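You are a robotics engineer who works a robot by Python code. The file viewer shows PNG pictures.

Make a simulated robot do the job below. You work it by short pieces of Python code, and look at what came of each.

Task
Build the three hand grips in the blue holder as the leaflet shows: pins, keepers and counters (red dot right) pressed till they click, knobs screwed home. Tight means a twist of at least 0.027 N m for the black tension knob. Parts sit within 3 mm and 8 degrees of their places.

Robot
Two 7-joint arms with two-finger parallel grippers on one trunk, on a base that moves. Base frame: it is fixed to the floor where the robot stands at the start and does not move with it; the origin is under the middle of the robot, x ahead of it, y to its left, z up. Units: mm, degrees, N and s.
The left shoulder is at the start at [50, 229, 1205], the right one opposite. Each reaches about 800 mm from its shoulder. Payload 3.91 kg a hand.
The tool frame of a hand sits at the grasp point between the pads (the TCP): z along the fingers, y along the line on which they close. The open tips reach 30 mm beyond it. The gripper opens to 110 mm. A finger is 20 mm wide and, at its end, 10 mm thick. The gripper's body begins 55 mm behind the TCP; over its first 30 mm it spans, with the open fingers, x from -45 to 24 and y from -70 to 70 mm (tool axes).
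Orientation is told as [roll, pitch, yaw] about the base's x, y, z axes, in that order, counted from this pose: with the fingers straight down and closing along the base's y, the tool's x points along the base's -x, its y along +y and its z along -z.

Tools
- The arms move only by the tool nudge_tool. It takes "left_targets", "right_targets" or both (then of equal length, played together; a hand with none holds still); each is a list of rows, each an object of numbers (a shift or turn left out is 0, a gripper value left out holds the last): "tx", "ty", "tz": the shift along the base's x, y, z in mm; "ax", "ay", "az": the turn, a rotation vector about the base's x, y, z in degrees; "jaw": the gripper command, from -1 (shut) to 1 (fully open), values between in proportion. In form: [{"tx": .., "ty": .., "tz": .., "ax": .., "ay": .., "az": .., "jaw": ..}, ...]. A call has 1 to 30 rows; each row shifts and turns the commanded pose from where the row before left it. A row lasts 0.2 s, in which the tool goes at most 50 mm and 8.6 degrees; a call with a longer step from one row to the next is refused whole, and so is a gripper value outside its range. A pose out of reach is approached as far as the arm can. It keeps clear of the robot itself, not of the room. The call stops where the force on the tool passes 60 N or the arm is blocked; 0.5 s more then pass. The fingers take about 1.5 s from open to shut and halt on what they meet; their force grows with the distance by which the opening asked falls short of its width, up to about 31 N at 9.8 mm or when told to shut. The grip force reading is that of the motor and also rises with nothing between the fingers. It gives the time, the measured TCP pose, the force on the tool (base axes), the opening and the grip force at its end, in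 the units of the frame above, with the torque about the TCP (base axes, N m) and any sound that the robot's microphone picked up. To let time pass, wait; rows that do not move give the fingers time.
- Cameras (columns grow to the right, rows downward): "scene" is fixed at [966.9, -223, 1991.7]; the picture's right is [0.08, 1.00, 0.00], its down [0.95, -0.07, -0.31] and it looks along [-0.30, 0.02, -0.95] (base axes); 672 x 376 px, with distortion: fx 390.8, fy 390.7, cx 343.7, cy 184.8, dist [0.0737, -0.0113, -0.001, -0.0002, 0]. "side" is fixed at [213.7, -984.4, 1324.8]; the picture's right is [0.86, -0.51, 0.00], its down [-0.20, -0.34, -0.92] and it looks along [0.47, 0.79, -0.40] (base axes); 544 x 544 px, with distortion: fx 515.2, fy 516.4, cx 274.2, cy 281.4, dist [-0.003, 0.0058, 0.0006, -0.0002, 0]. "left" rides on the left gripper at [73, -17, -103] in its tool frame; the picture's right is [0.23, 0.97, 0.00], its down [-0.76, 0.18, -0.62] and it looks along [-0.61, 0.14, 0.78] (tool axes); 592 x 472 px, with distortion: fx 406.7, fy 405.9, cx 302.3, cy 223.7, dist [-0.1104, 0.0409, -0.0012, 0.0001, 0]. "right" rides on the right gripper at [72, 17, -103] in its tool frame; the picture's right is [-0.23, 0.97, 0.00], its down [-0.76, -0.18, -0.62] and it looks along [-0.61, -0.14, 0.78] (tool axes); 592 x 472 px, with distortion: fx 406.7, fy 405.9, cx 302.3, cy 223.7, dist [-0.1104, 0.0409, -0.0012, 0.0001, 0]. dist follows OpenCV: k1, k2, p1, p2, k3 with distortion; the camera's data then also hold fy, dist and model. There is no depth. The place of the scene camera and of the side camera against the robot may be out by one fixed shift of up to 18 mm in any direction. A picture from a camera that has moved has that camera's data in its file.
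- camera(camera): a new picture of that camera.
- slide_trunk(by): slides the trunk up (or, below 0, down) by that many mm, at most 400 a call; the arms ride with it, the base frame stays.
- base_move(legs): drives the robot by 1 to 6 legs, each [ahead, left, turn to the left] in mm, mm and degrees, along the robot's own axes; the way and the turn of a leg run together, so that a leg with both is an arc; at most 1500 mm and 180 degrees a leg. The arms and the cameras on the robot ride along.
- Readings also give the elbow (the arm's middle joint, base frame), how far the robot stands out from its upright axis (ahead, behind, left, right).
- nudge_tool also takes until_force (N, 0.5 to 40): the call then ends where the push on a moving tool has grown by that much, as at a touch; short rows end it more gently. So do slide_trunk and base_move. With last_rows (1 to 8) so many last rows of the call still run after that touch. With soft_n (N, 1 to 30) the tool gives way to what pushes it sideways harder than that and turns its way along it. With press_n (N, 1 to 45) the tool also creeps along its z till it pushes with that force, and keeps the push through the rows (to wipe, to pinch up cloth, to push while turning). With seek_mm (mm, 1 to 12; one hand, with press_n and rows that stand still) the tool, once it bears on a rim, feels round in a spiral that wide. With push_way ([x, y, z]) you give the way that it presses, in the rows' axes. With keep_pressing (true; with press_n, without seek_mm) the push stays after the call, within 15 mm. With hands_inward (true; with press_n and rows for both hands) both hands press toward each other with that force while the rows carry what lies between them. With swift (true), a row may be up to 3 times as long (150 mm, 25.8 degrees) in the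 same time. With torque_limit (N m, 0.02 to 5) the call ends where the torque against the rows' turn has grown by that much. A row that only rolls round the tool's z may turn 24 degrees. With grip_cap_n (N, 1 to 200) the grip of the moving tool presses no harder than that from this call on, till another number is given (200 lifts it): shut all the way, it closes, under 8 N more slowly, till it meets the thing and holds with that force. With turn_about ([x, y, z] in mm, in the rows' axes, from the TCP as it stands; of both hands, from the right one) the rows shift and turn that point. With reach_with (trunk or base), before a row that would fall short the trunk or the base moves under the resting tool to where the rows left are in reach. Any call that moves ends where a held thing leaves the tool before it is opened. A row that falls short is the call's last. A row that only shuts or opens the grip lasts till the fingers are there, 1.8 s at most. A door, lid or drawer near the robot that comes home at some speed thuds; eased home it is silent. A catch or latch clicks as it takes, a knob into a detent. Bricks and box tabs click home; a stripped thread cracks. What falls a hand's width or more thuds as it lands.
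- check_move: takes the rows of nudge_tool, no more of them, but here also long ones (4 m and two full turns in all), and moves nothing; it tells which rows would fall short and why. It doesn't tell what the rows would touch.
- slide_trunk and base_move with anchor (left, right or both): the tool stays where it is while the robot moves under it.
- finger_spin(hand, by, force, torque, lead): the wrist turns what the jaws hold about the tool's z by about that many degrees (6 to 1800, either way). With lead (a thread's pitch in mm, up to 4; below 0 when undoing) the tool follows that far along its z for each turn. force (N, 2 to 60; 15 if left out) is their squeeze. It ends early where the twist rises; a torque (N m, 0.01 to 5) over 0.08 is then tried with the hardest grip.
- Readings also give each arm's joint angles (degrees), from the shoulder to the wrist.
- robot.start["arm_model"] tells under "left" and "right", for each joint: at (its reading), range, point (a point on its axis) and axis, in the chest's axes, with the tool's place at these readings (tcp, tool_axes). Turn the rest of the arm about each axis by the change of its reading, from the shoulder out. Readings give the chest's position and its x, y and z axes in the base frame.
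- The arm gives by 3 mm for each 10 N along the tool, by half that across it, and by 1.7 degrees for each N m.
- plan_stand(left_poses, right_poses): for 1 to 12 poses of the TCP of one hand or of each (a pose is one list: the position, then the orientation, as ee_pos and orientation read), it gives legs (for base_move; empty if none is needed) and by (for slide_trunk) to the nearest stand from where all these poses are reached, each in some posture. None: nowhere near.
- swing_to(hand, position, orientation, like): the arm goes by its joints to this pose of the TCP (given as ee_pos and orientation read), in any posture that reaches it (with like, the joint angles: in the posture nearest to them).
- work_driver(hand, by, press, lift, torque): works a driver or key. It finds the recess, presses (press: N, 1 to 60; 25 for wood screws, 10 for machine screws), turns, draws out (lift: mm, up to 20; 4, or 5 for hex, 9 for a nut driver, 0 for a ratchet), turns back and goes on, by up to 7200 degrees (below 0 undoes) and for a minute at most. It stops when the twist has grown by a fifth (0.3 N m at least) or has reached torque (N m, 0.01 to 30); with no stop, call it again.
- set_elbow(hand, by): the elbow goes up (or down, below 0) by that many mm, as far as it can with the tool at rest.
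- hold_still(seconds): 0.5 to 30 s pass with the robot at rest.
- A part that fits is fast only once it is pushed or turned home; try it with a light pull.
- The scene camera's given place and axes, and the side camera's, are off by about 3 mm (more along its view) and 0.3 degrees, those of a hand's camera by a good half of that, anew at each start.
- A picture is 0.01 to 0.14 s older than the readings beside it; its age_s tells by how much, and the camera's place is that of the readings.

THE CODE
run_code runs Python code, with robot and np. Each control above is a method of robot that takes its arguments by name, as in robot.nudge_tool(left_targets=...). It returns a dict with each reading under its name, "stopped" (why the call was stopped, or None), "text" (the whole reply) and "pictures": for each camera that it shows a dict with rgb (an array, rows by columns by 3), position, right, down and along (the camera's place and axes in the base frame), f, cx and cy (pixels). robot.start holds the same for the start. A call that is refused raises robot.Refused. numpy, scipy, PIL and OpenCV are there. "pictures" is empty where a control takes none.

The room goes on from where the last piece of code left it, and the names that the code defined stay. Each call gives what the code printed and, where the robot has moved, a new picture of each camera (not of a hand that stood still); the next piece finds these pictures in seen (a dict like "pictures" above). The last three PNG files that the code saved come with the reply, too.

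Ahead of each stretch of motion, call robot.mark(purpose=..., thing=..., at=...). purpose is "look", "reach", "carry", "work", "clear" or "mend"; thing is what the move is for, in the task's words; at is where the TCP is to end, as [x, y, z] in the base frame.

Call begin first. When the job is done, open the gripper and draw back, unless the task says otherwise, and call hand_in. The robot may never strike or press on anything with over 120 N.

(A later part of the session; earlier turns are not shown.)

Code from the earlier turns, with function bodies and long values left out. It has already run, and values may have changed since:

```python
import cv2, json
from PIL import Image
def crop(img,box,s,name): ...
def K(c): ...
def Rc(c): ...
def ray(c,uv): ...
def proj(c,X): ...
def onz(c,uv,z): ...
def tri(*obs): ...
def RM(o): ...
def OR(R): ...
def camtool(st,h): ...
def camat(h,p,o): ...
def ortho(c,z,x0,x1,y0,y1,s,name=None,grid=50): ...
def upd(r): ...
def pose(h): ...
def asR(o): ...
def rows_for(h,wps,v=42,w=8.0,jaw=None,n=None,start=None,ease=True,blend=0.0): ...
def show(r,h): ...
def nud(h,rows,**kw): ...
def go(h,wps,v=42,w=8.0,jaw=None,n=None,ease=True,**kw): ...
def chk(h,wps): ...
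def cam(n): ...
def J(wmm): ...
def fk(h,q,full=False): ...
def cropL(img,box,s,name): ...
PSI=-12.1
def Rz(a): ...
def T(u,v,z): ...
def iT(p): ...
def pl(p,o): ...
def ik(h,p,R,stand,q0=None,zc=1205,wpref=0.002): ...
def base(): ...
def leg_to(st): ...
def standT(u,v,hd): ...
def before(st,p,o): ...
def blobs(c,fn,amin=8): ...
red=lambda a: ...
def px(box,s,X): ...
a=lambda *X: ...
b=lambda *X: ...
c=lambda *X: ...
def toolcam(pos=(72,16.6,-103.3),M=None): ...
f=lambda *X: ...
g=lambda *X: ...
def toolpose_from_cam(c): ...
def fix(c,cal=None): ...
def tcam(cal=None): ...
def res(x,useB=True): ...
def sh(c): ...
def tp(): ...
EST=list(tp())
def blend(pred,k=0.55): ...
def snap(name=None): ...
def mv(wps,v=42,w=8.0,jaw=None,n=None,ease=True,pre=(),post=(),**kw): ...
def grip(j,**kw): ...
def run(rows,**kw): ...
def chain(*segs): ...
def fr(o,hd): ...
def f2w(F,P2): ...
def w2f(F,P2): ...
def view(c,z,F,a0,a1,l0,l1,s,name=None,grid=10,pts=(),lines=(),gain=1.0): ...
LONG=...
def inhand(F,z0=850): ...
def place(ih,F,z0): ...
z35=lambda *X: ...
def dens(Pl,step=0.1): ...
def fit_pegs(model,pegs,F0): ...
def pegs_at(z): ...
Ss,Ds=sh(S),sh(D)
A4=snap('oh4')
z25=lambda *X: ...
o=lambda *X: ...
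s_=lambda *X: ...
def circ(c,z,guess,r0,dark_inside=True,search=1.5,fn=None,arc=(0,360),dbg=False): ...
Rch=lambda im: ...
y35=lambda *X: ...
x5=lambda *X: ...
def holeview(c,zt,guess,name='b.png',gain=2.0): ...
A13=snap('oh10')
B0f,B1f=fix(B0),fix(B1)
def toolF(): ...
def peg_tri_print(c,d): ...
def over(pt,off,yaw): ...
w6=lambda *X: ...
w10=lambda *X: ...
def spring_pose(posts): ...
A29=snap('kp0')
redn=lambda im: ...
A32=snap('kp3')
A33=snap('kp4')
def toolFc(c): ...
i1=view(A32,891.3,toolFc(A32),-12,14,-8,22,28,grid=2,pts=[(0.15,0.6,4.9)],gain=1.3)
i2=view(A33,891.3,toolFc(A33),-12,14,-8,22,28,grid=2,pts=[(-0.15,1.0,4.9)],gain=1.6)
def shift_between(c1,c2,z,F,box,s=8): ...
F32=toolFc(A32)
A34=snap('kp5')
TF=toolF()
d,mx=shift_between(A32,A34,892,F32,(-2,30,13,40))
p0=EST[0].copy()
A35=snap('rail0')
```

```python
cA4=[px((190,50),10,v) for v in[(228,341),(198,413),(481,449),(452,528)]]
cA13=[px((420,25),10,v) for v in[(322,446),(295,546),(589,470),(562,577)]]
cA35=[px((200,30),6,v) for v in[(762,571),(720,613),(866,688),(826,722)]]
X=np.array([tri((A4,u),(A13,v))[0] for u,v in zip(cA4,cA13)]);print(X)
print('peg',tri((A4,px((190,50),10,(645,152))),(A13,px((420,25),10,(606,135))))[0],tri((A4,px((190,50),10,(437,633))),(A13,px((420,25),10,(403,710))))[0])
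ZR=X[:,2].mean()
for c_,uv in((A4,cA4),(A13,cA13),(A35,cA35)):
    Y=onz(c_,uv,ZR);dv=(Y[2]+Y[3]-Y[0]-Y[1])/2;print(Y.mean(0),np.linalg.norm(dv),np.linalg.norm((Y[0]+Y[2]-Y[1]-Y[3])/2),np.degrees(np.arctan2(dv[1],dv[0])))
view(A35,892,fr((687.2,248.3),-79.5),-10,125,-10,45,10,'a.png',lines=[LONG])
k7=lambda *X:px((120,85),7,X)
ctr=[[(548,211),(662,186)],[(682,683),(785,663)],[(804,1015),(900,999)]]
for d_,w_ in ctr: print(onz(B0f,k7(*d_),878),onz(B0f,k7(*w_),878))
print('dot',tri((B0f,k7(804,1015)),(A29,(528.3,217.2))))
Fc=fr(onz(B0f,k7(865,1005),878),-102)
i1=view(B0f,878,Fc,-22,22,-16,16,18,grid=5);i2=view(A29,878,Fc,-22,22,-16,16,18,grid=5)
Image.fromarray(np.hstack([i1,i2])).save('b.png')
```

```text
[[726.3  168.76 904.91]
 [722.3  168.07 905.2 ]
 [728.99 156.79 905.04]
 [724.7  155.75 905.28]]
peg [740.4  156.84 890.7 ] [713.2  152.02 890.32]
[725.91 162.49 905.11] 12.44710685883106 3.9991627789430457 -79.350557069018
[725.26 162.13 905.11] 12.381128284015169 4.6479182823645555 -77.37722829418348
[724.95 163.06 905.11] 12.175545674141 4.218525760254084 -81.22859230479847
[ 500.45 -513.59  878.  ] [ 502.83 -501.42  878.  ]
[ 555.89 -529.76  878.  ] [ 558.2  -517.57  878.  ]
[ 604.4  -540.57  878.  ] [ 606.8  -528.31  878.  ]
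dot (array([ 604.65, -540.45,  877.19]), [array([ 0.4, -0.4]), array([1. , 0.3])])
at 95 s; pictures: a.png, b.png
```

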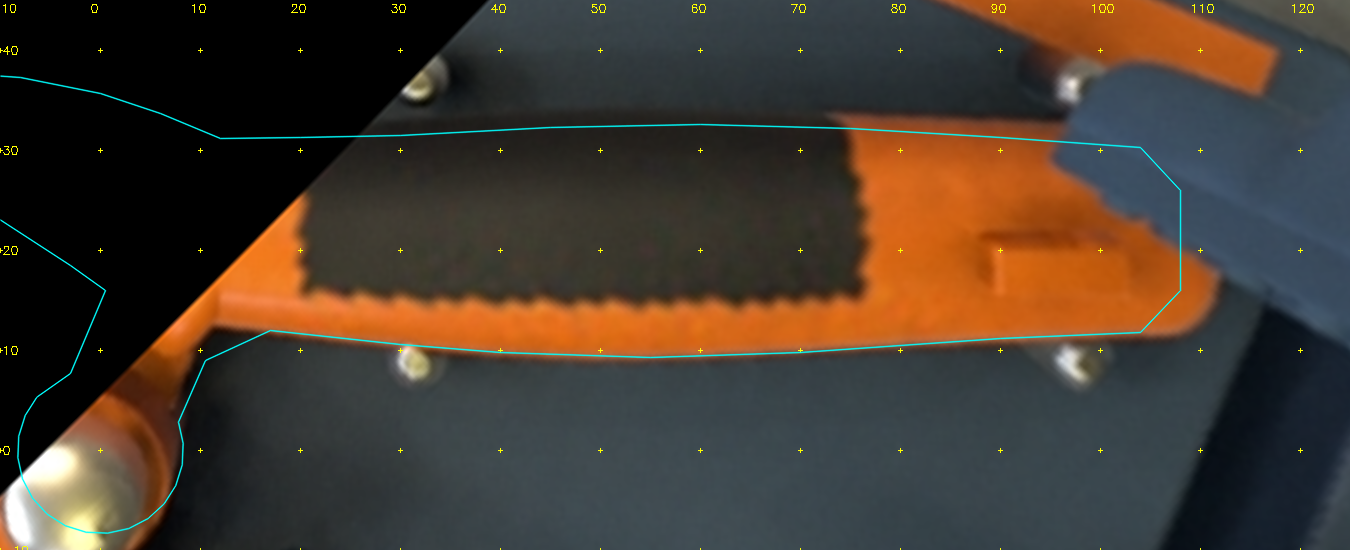

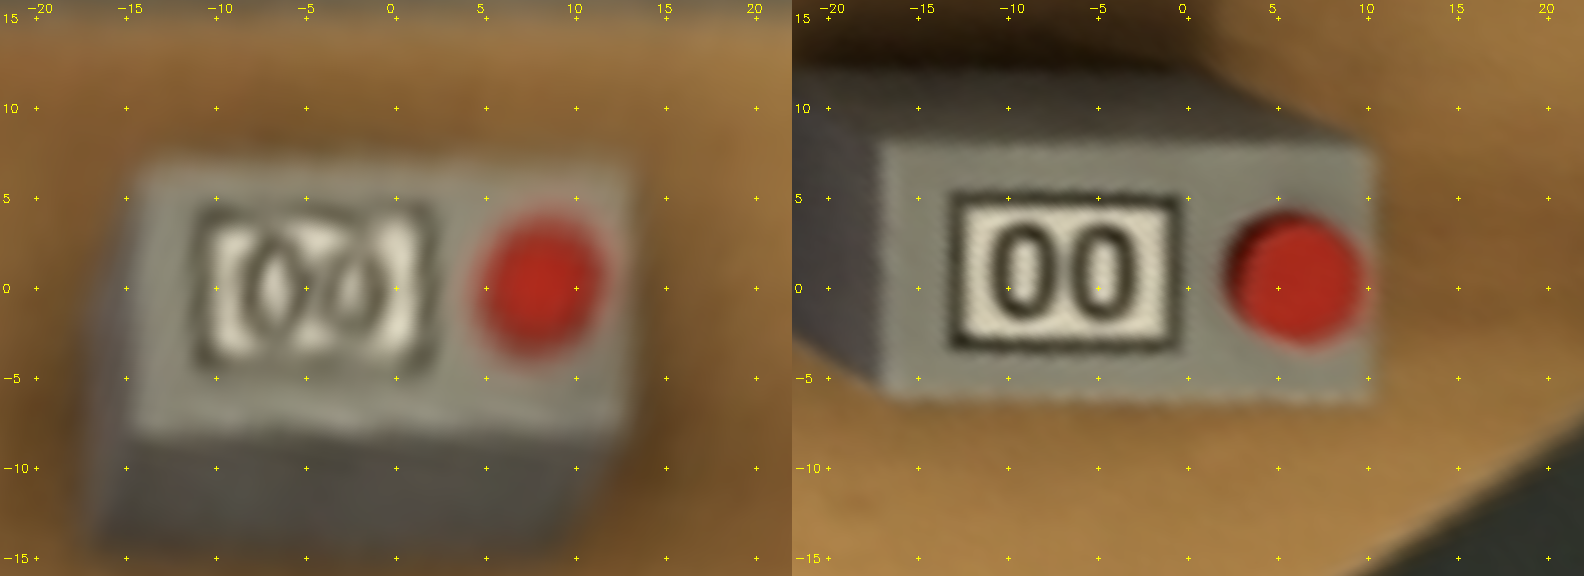

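```python
RAIL=onz(A35,cA35,905.6).mean(0);print(RAIL)
cq=f2w(Fc,(-1.5,0.5));print(cq)
robot.mark(purpose='reach',thing='counter',at=[float(cq[0]),float(cq[1]),900])
r=mv([([690,-100,965],[0,0,-105]),([625,-450,950],[0,0,-102.5]),([cq[0],cq[1],930],[0,0,-102.5])],jaw=J(30))
A36=snap('ct0');TF=toolF()
def rect(cx,cy,hw,hl,ang=0): return f2w(fr((cx,cy),ang),[(-hw,-hl),(hw,-hl),(hw,hl),(-hw,hl),(-hw,-hl)])
view(A36,876.3,TF,-20,20,-22,25,22,'a.png',grid=5,lines=[rect(0,0,7.25,13.65)]);
```

```text
[725.05 163.28 905.6 ]
[ 606.75 -531.41]
right t 99.0 pos [608.9, -530.6, 929.8] ori [0.4, 0.0, -102.9] F [0.5, -0.2, 0.9] M [0.0, 0.0, 0.0] w 29.9 gf 0.1 stop None
    right joints allow a turn about the tool's z of: [360.0, -70.0]
    est [ 608.05 -531.4   929.89] [   0.2    -0.04 -102.73] err [ 1.3   0.01 -0.11] q [74.1, 122.4, -101.3, 90.7, -81.0, 65.1, -99.3]
at 99 s; pictures: scene, right, side, a.png
```

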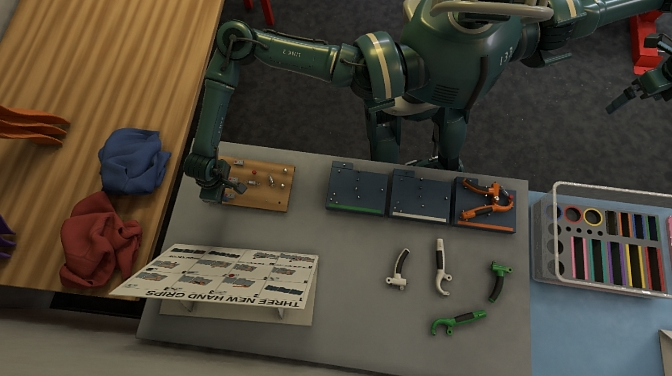

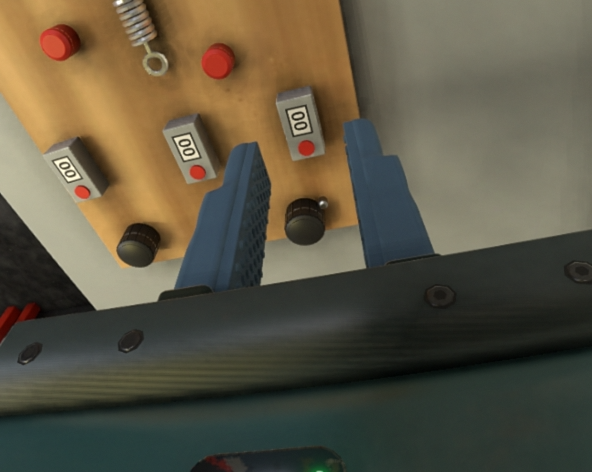

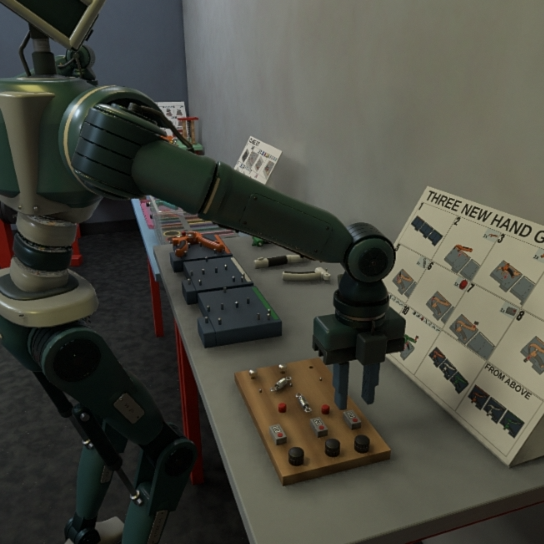

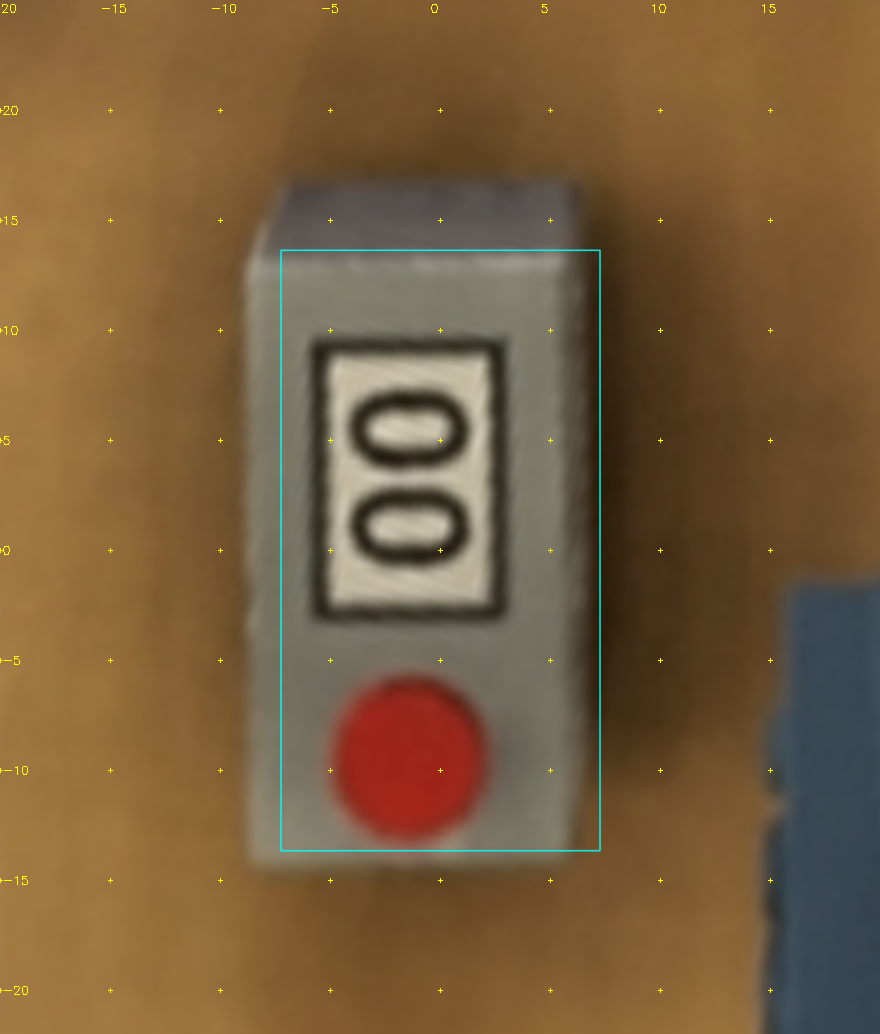

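```python
q=f2w(TF,(-1.4,-0.5));yw=OR(EST[1])[2]+0.1
r=mv([([q[0],q[1],899.5],[0,0,yw])],v=14)
A37=snap('ct1');TF=toolF()
i1=view(A37,876.3,TF,-16,16,-20,24,22,grid=2,lines=[rect(0,0,7.25,13.65)])
if len(blobs(A37,red,100))>0: r=grip(-1)
A38=snap('ct2');TF=toolF();ZG=EST[0][2]
i2=view(A38,876.3,TF,-16,16,-20,24,22,grid=2,lines=[rect(0,0,7.25,13.65)],gain=1.5)
Image.fromarray(np.hstack([i1,i2])).save('a.png');print(ZG)
```

```text
right t 100.2 pos [605.9, -530.7, 898.9] ori [-0.2, -0.1, -102.4] F [0.4, -0.5, 0.8] M [0.0, 0.01, -0.05] w 29.9 gf 0.0 stop None
    right joints allow a turn about the tool's z of: [280.0, -70.0]
    est [ 606.6  -531.13  899.25] [  -0.12   -0.08 -102.53] err [ 0.02  0.45 -0.25] q [74.5, 119.8, -106.9, 88.8, -80.6, 60.3, -99.8]
right t 100.9 pos [605.4, -530.8, 898.9] ori [-0.2, -0.1, -102.5] F [-0.1, -0.2, 0.9] M [-0.01, -0.01, 0.03] w 14.3 gf 30.6 stop None
    right joints allow a turn about the tool's z of: [280.0, -70.0]
899.1323528719388
at 101 s; pictures: scene, right, side, a.png
```

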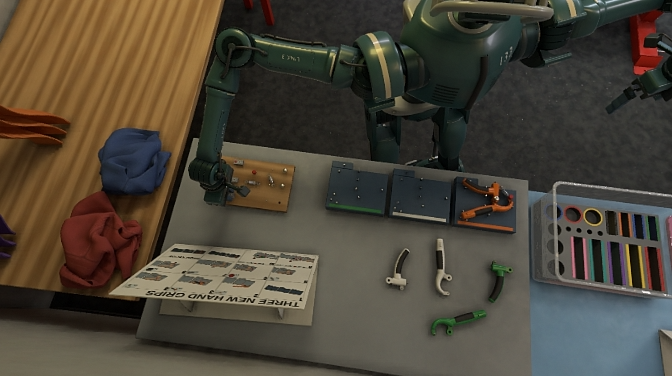

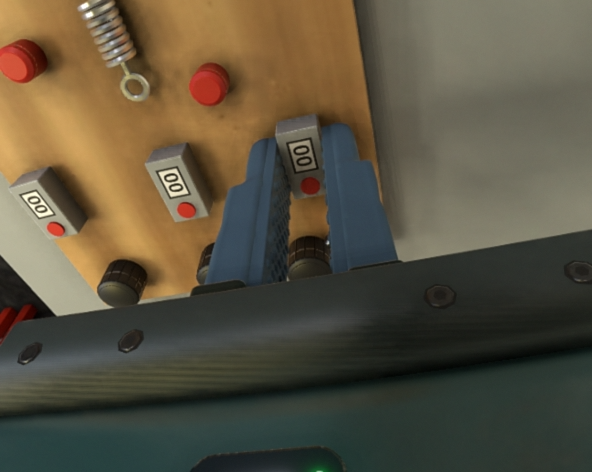

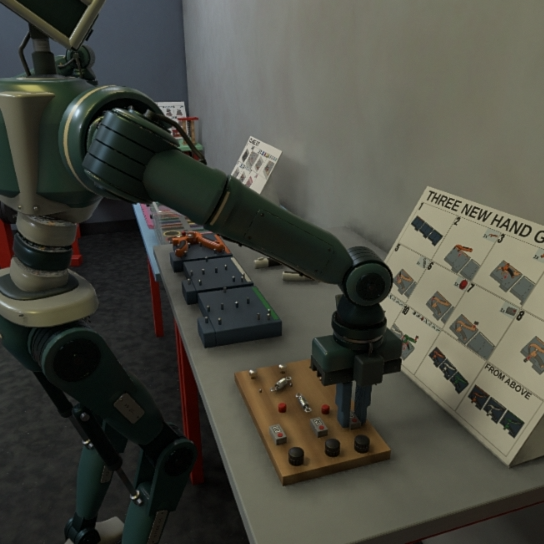

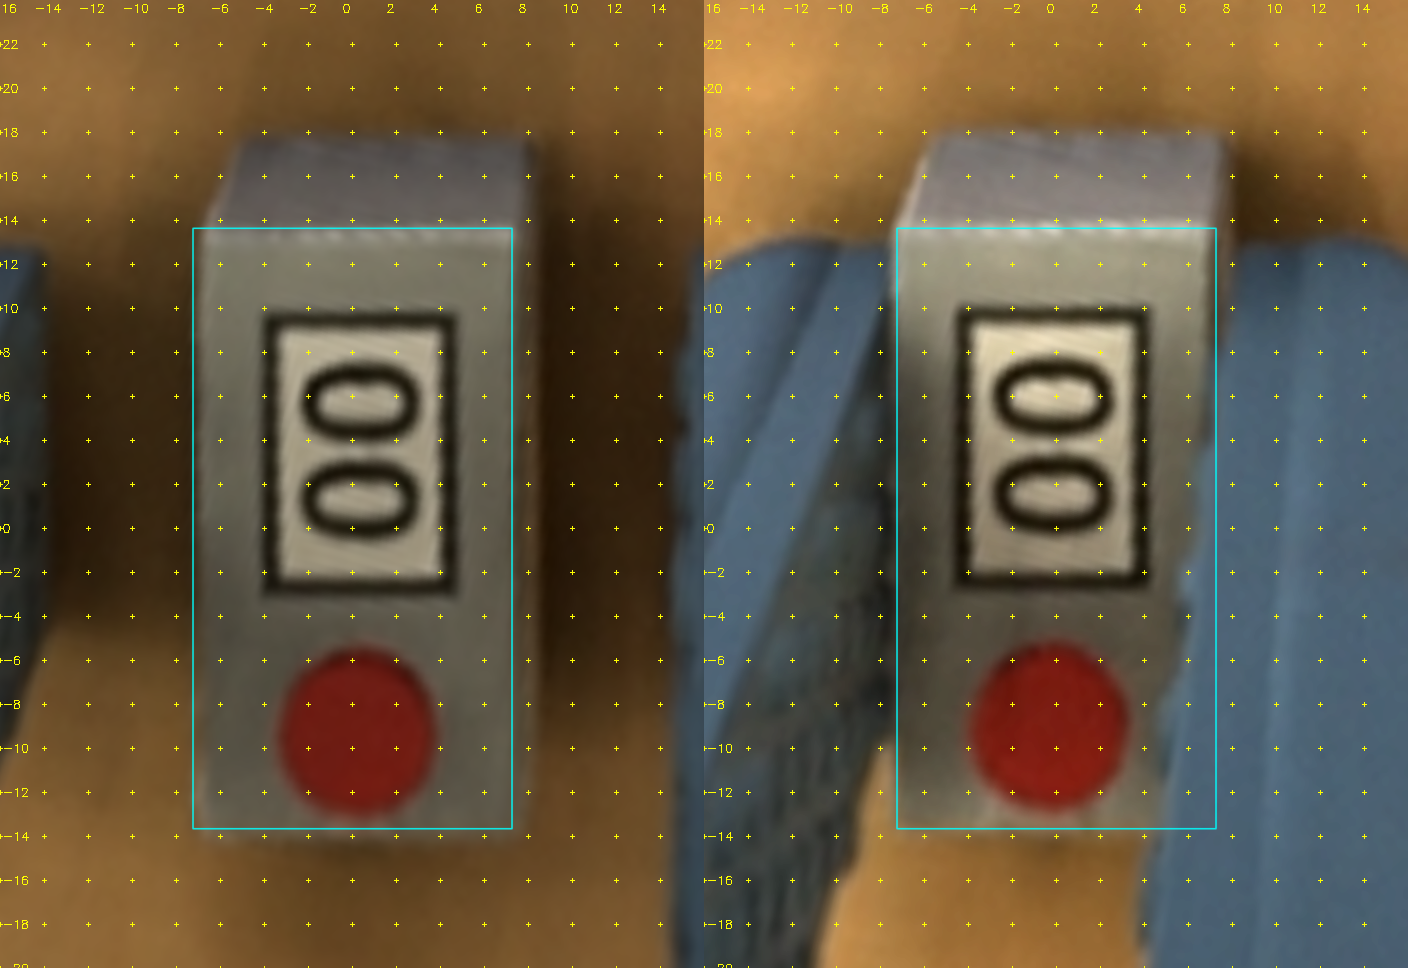

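```python
COFF=np.array([-0.15,-0.1]);CB=ZG-865.5
q=over(RAIL,(0,16),-79.6)
robot.mark(purpose='carry',thing='counter',at=[float(RAIL[0]),float(RAIL[1]),936])
p0=EST[0].copy()
r=mv([([p0[0],p0[1]+3,935],None),([670,-300,962],[0,0,-92]),([722,60,962],[0,0,-80]),([q[0],q[1],955],[0,0,-79.6])])
A39=snap('ct3');TF=toolF()
view(A39,905.6,TF,-20,20,-5,50,22,'a.png',grid=2,lines=[rect(0,16,2.1,6.2)]);
```

```text
right t 105.1 pos [729.8, 147.6, 954.9] ori [0.1, 0.2, -79.8] F [-0.2, -0.3, -0.5] M [0.02, -0.01, 0.02] w 14.2 gf 30.3 stop None
    right joints allow a turn about the tool's z of: [180.0, -170.0]
    est [729.06 147.95 954.65] [  0.03   0.05 -79.7 ] err [ 1.12  0.41 -0.35] q [75.6, 23.0, -85.3, 108.1, -103.0, 93.1, -3.7]
at 105 s; pictures: scene, right, side, a.png
```

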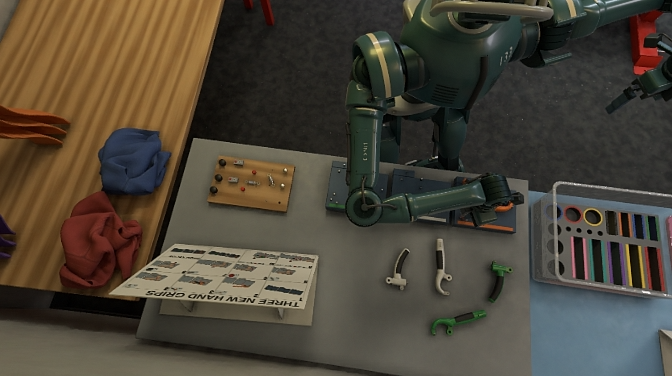

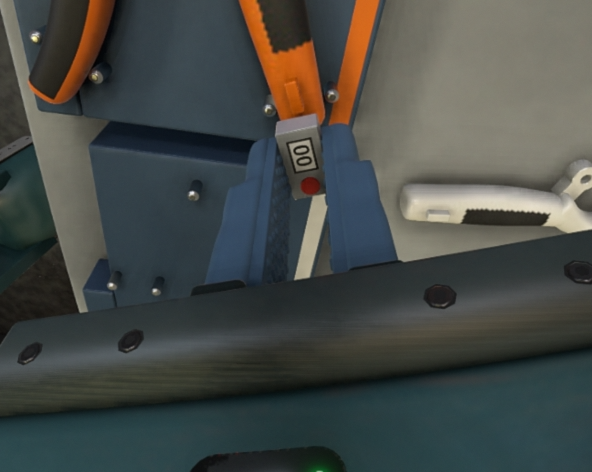

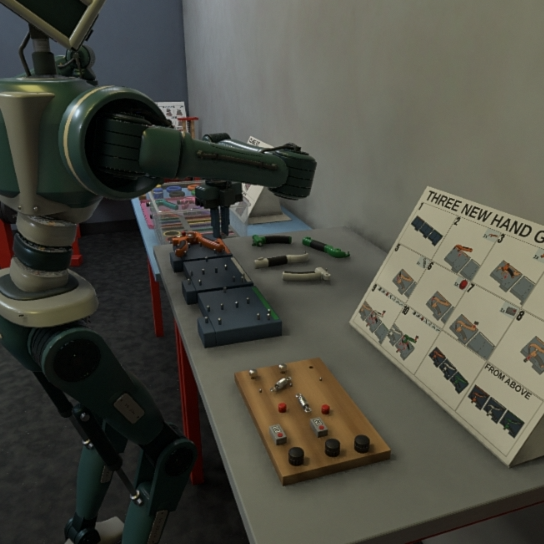

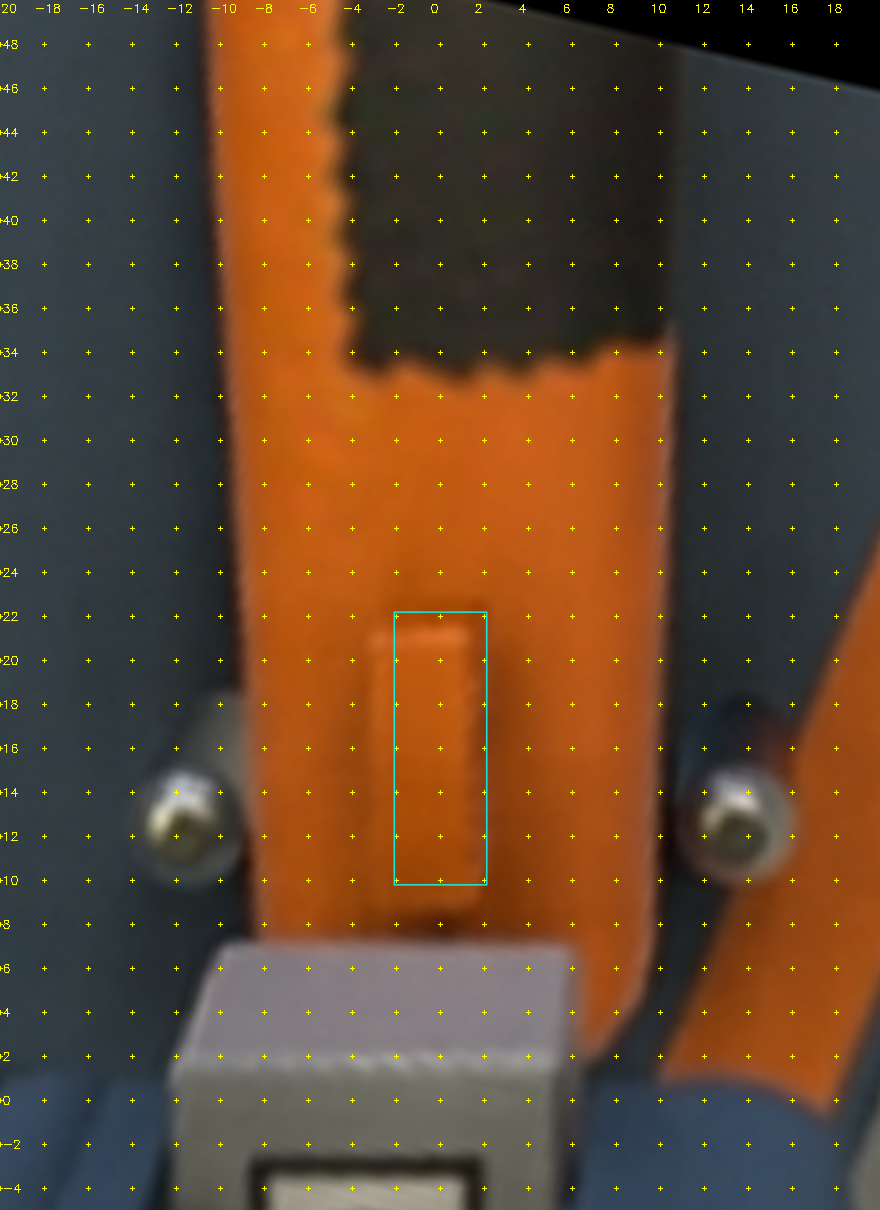

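```python
F39=toolFc(A39);RAILF=np.array([-0.8,15.0]);yw=OR(EST[1])[2]+0.3
q=over(f2w(F39,RAILF),COFF,yw)
r=mv([([q[0],q[1],943],[0,0,yw])],v=10)
A40=snap('ct4');TF=toolF()
def where(cref,c,ptF,z,box):
    F=toolFc(cref);d,mx=shift_between(cref,c,z,F,box,s=10);return w2f(toolFc(c),f2w(F,np.array(ptF)+d)),mx
print(where(A39,A40,RAILF,901.5,(-7,8,32,43)),where(A39,A40,RAILF,897,(-13,13,33,45)))
view(A40,901.5,TF,-20,20,-5,50,18,'a.png',grid=2);
```

```text
right t 106.2 pos [724.7, 161.7, 942.1] ori [0.1, 0.0, -79.4] F [0.2, 0.2, -0.7] M [0.0, 0.03, -0.01] w 14.2 gf 30.7 stop None
    right joints allow a turn about the tool's z of: [180.0, -170.0]
    est [725.43 162.28 942.45] [  0.05  -0.   -79.37] err [-0.29 -0.41 -0.55] q [74.6, 20.2, -86.4, 105.9, -104.4, 92.1, -3.4]
(array([ 0.91, -0.15]), 0.99) (array([ 0.9 , -0.65]), 0.99)
at 106 s; pictures: scene, right, side, a.png
```

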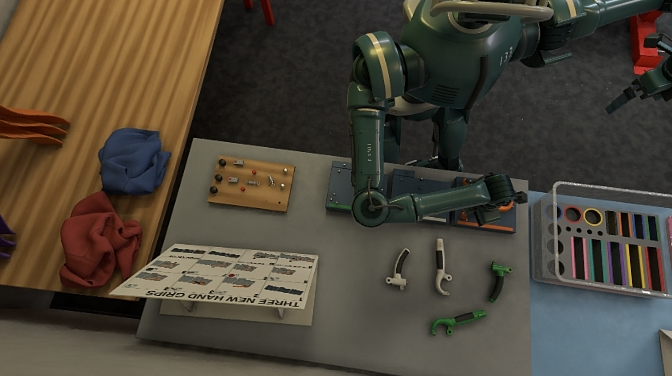

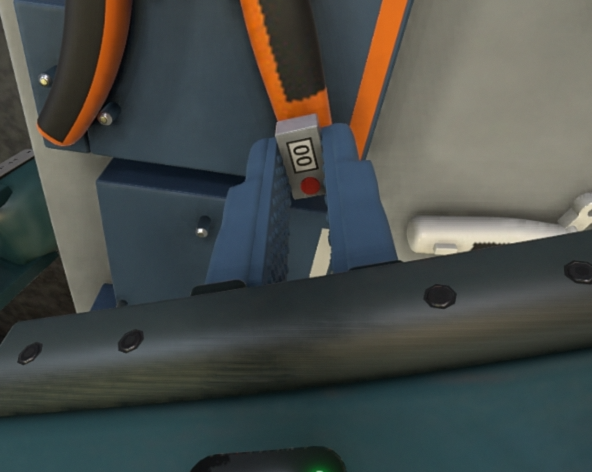

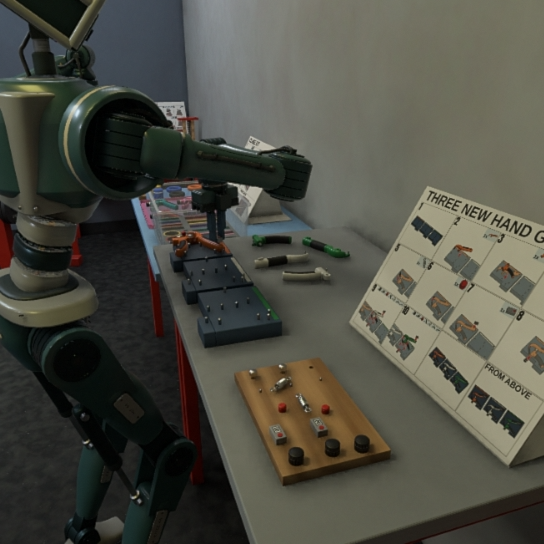

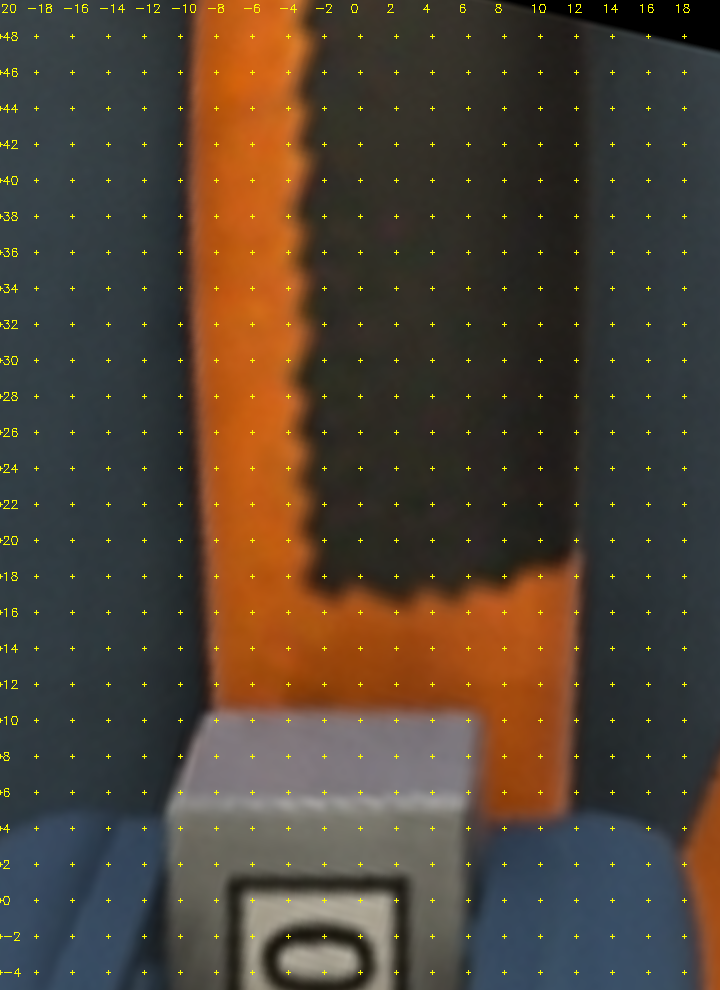

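```python
q=f2w(TF,(1.05,-0.1))
robot.mark(purpose='work',thing='counter',at=[float(q[0]),float(q[1]),935])
r=run(chain(([([q[0],q[1],941.5],None)],dict(n=1)),([([q[0],q[1],933],None)],dict(n=4,ease=False))),until_force=3)
A41=snap('ct5');TF=toolF()
print(where(A39,A41,RAILF,901.5,(-7,8,32,43)))
view(A41,901.5,TF,-20,20,-5,50,18,'a.png',grid=2);
```

```text
right t 107.8 pos [725.7, 161.6, 936.5] ori [0.1, -0.1, -79.4] F [-0.2, -0.2, -0.7] M [-0.03, -0.02, 0.03] w 14.2 gf 30.7 stop stopped in row 5 (right hand): the force on the tool changed by as much as was asked; the commanded pose now lies on the row's line, as far along as the tool got
    right joints allow a turn about the tool's z of: [180.0, -170.0] | heard: snap | stopped in row 5 (right hand): the force on the tool changed by as much as was asked; the commanded pose now lies on the row's line, as far along as the tool got
    est [725.92 161.84 936.55] [  0.07  -0.14 -79.37] err [-0.56 -0.54  3.55] q [74.2, 20.3, -86.9, 105.5, -105.0, 91.7, -3.7]
(array([ 0.  , -0.73]), 0.99)
at 108 s; pictures: scene, right, side, a.png
```

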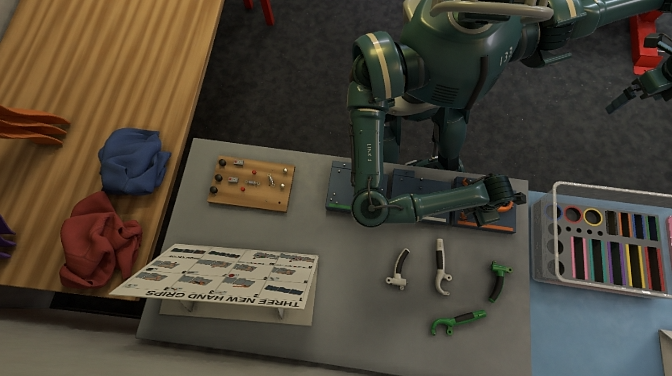

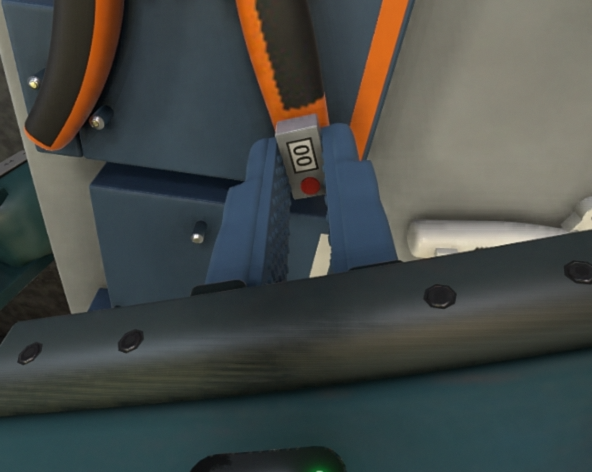

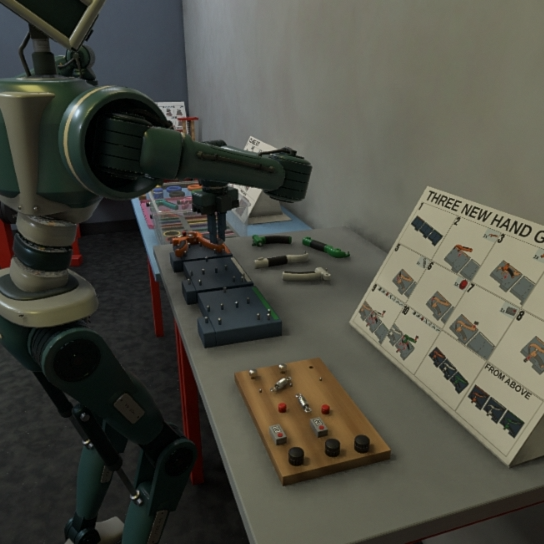

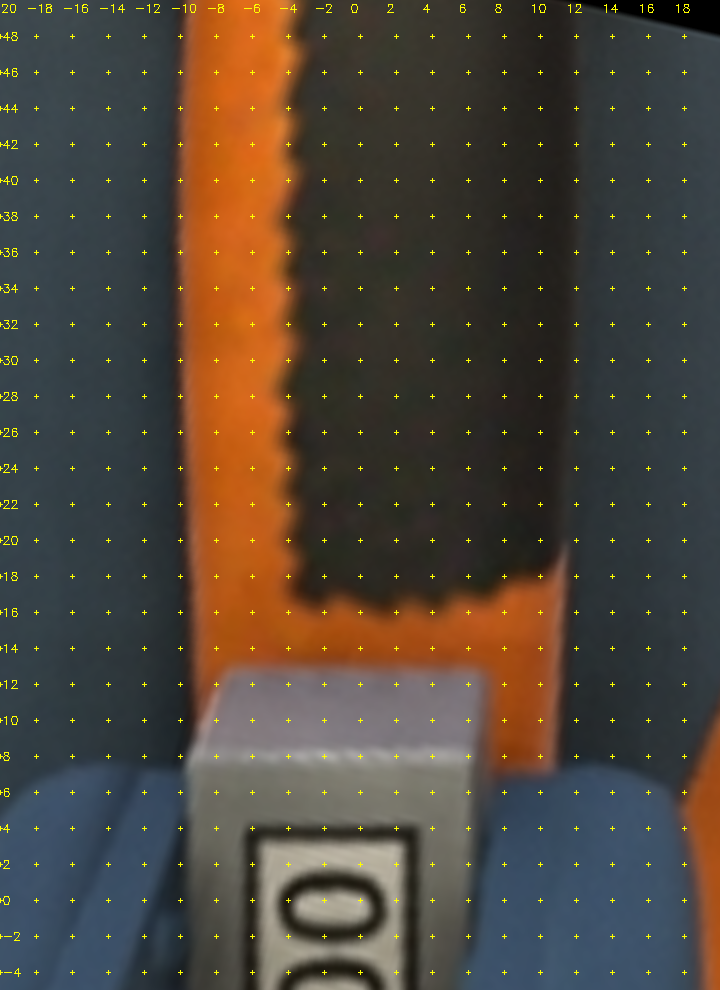

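```python
r=run([{'tz':-1.2}]*5,until_force=8)
z1=EST[0][2];fz=r['right_wrist_force'][2]
robot.mark(purpose='clear',thing='counter',at=[722,160,970])
rows=([{'tz':float(min(0.35*fz,4))}] if fz>2.5 else [])+[{'jaw':J(24)}]
r=run(rows);EST[:]=list(tp());p0=EST[0].copy()
r=run(chain(([([p0[0],p0[1],972],None)],dict(v=20))))
A42=snap('ct6')
cropL(A42['rgb'],(200,30,450,230),5,'a.png')
cropL(np.clip(cam('side')['rgb']*1.5,0,255).astype(np.uint8),(165,215,255,275),14,'b.png')
cropL(np.clip(A36['rgb']*1.8,0,255).astype(np.uint8),(100,180,350,280),6,'c.png')
```

```text
right t 109.4 pos [725.8, 161.7, 936.4] ori [0.1, -0.1, -79.4] F [-0.4, 0.5, 0.7] M [-0.03, 0.02, -0.01] w 14.2 gf 30.9 stop stopped in row 5 (right hand): the force on the tool changed by as much as was asked; the commanded pose now lies on the row's line, as far along as the tool got
    right joints allow a turn about the tool's z of: [180.0, -170.0] | stopped in row 5 (right hand): the force on the tool changed by as much as was asked; the commanded pose now lies on the row's line, as far along as the tool got
    est [725.97 161.88 936.47] [  0.07  -0.11 -79.36] err [0.05 0.04 5.92] q [74.1, 20.4, -86.9, 105.5, -105.0, 91.6, -3.8]
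right t 110.0 pos [725.8, 161.7, 936.4] ori [0.0, -0.1, -79.4] F [0.0, 0.3, -0.6] M [-0.02, -0.01, 0.02] w 24.2 gf 0.1 stop None
    right joints allow a turn about the tool's z of: [180.0, -170.0]
    est [725.98 161.89 936.46] [  0.03  -0.12 -79.36] err [ 0.01  0.01 -0.02] q [74.1, 20.3, -86.9, 105.5, -105.0, 91.7, -3.8]
right t 111.0 pos [724.4, 162.0, 973.6] ori [0.1, 0.0, -79.4] F [-0.5, 0.1, -0.1] M [0.02, -0.02, 0.01] w 24.2 gf 0.0 stop None
    right joints allow a turn about the tool's z of: [180.0, -170.0]
    est [725.55 161.93 972.76] [  0.04  -0.1  -79.35] err [-0.45  0.03  0.76] q [77.4, 20.3, -83.9, 106.9, -101.0, 95.0, -2.8]
at 111 s; pictures: scene, right, side, a.png, b.png, c.png
```

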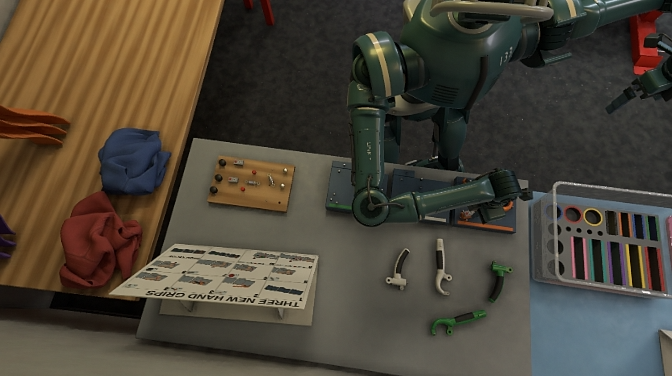

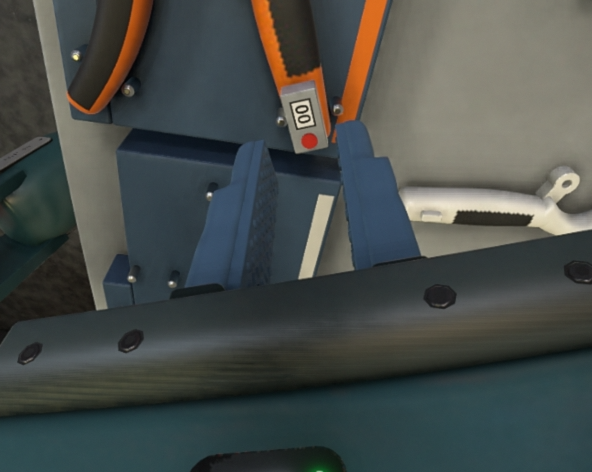

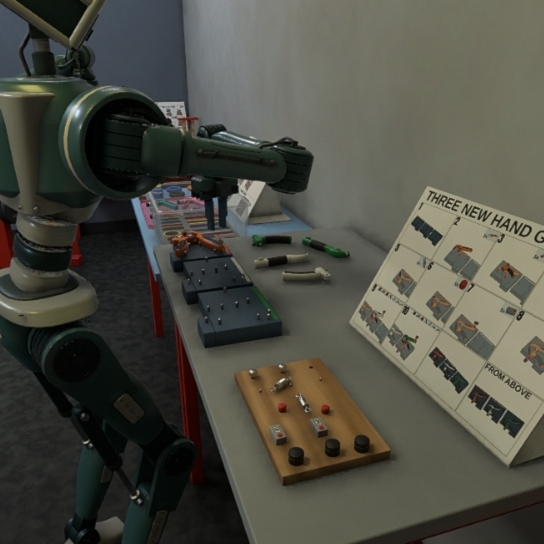

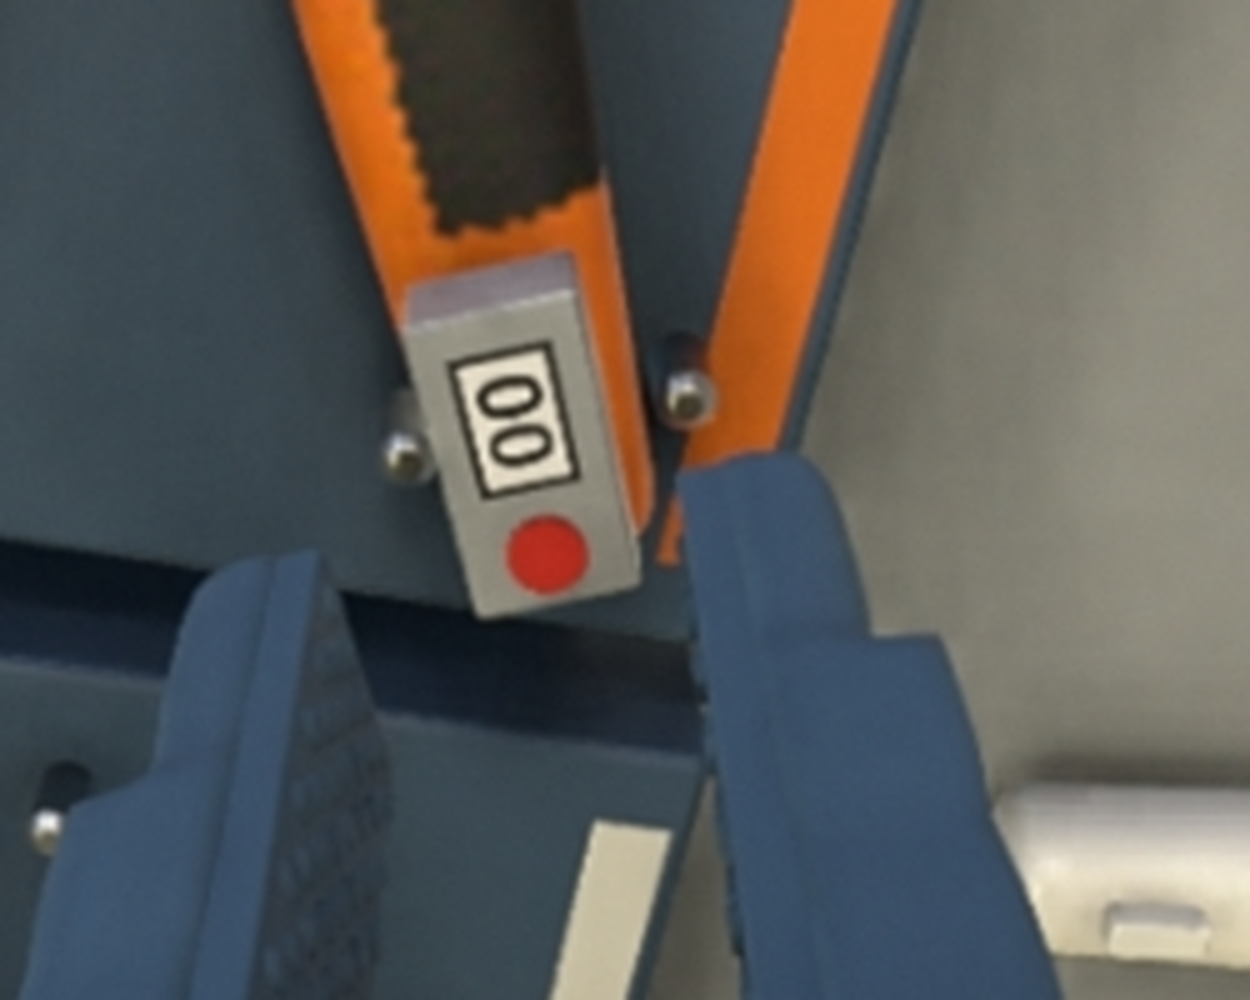

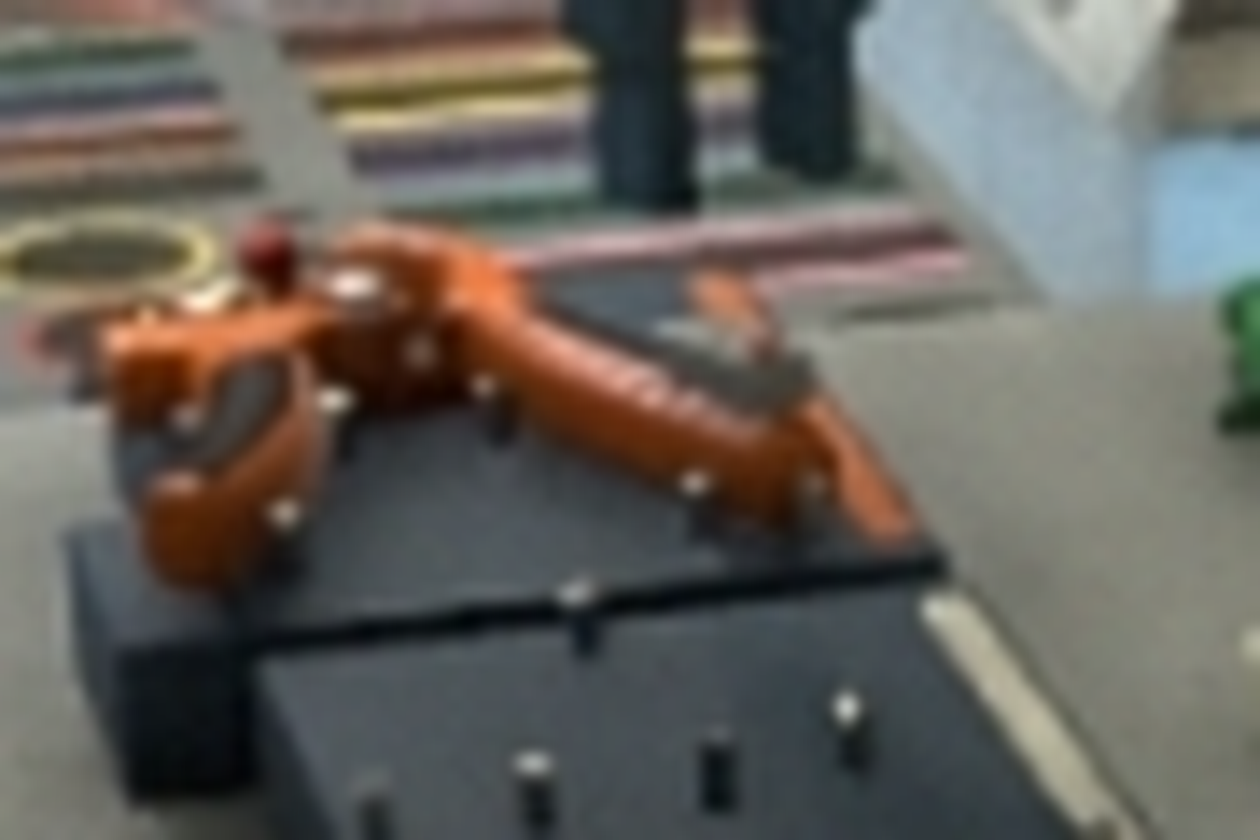

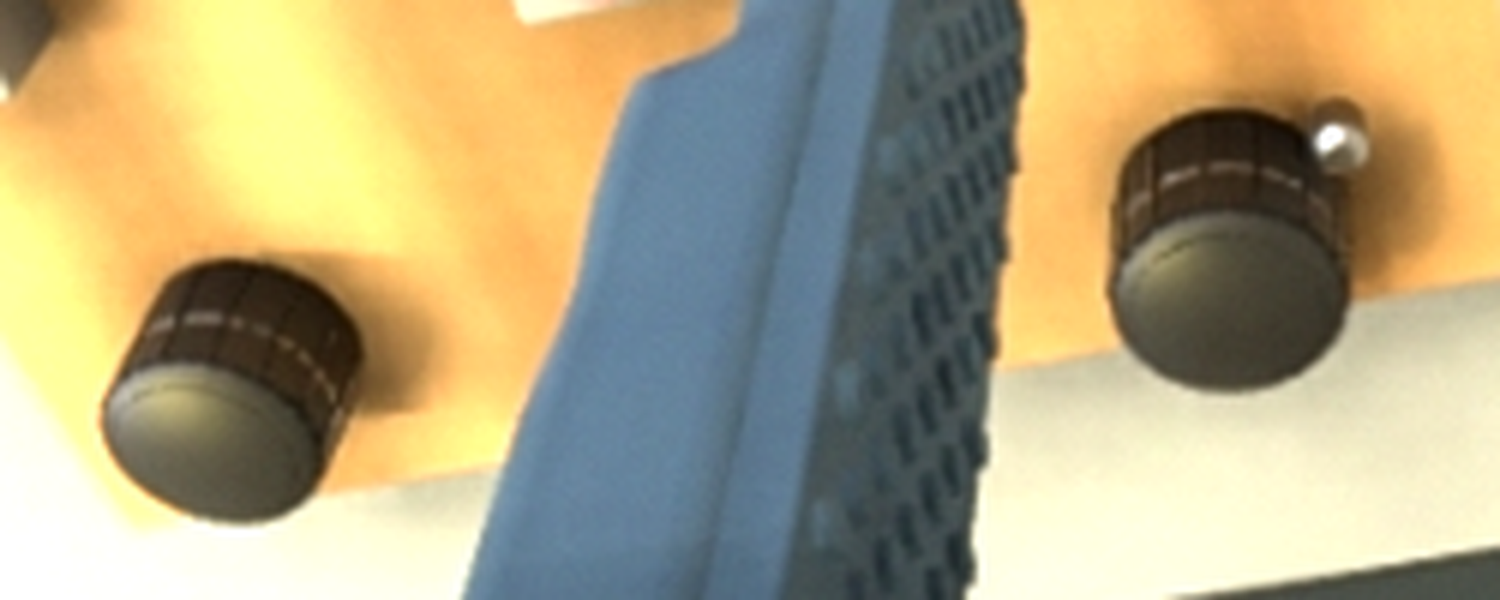

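```python
n6=lambda *X:px((100,180),6,X)
KN={}
for k,(u,v) in {'n3':((1230,302),(458,1010)),'n1':((215,445),(212,358)),'peg':((1340,148),(547,1013))}.items():
    X,e=tri((A36,n6(*u)),(B0f,k7(*v)));KN[k]=X;print(k,X,iT(X),e)
KN['n2']=onz(B0f,k7(390,743),KN['n3'][2]);print(KN['n2'],iT(KN['n2']))
view(A36,KN['n3'][2],fr(KN['n3'],-102.1),-30,20,-20,25,20,'a.png',grid=5,pts=[(0,0,9.5)],gain=1.8)
print('rack',iT(onz(Ss,[(483,33),(640,72),(660,72)],0)))
print('rack side',iT(onz(Ds,[(45,263),(0,300)],0)))
def level(roll=0,hd=PSI):
    z=Rz(hd)@[1,0,0];x=np.array([0,0,1.]);y=np.cross(z,x)
    return np.c_[x,y,z]@Rz(roll)
def segd(p,a_,b_):
    t=np.clip((p-a_)@(b_-a_)/((b_-a_)@(b_-a_)),0,1);return np.linalg.norm(p-a_-t*(b_-a_))
tgt=T(531,387,891.5)
for (u,v,hd) in((0,290,25),(30,330,25),(60,250,45),(100,230,55),(-20,400,10),(0,300,35)):
    st=standT(u,v,hd)
    q,e,el=ik('right',tgt,level(),st,q0=[20,20,-40,90,-60,50,0])
    _,_,pts,_=fk('right',q,True)
    print((u,v,hd),np.round(q),round(e,1),'elbow(robot)',np.round(pts[3]),'wrist',np.round(pts[5]),'clear',round(segd(np.zeros(2),pts[3,:2],pts[5,:2])))
```

```text
n3 [ 585.53 -578.87  879.77] [ 693.86 -443.27  879.77] [array([0.3, 0.6]), array([ 0.3, -0.2])]
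n1 [ 499.64 -554.78  879.4 ] [ 604.83 -437.72  879.4 ] [array([0., 0.]), array([ 0., -0.])]
peg [ 597.05 -575.78  868.98] [ 704.48 -437.84  868.98] [array([0.1, 0.2]), array([ 0.1, -0.1])]
[ 548.65 -564.51  879.77] [ 654.79 -436.96  879.77]
rack [[-705.94  610.53    0.  ]
 [-532.65 1484.2     0.  ]
 [-543.61 1589.43    0.  ]]
rack side [[ -45.75 2862.69    0.  ]
 [-261.07 2286.5     0.  ]]
(0, 290, 25) [ 13.  10. -47.  88. -74. -70. -90.] 0.0 elbow(robot) [ 135. -266. -296.] wrist [ 350.  -56. -313.] clear 285
(30, 330, 25) [  5.  14. -44.  98. -76. -70. -92.] 0.0 elbow(robot) [  90. -288. -302.] wrist [ 306.  -80. -313.] clear 270
(60, 250, 45) [ -5.   7. -31. 101. -86. -77. -93.] 0.0 elbow(robot) [  39. -259. -309.] wrist [ 296. -102. -313.] clear 241
(100, 230, 55) [-12.   5. -27. 106. -91. -83. -92.] 0.0 elbow(robot) [   1. -247. -306.] wrist [ 267. -107. -313.] clear 219
(-20, 400, 10) [ 13.  12. -45.  89. -72. -54. -90.] 0.0 elbow(robot) [ 133. -280. -295.] wrist [ 353.  -76. -313.] clear 296
(0, 300, 35) [  1.  12. -32.  97. -78. -68. -92.] 0.0 elbow(robot) [  74. -283. -305.] wrist [ 329. -124. -313.] clear 279
at 111 s; pictures: a.png
```

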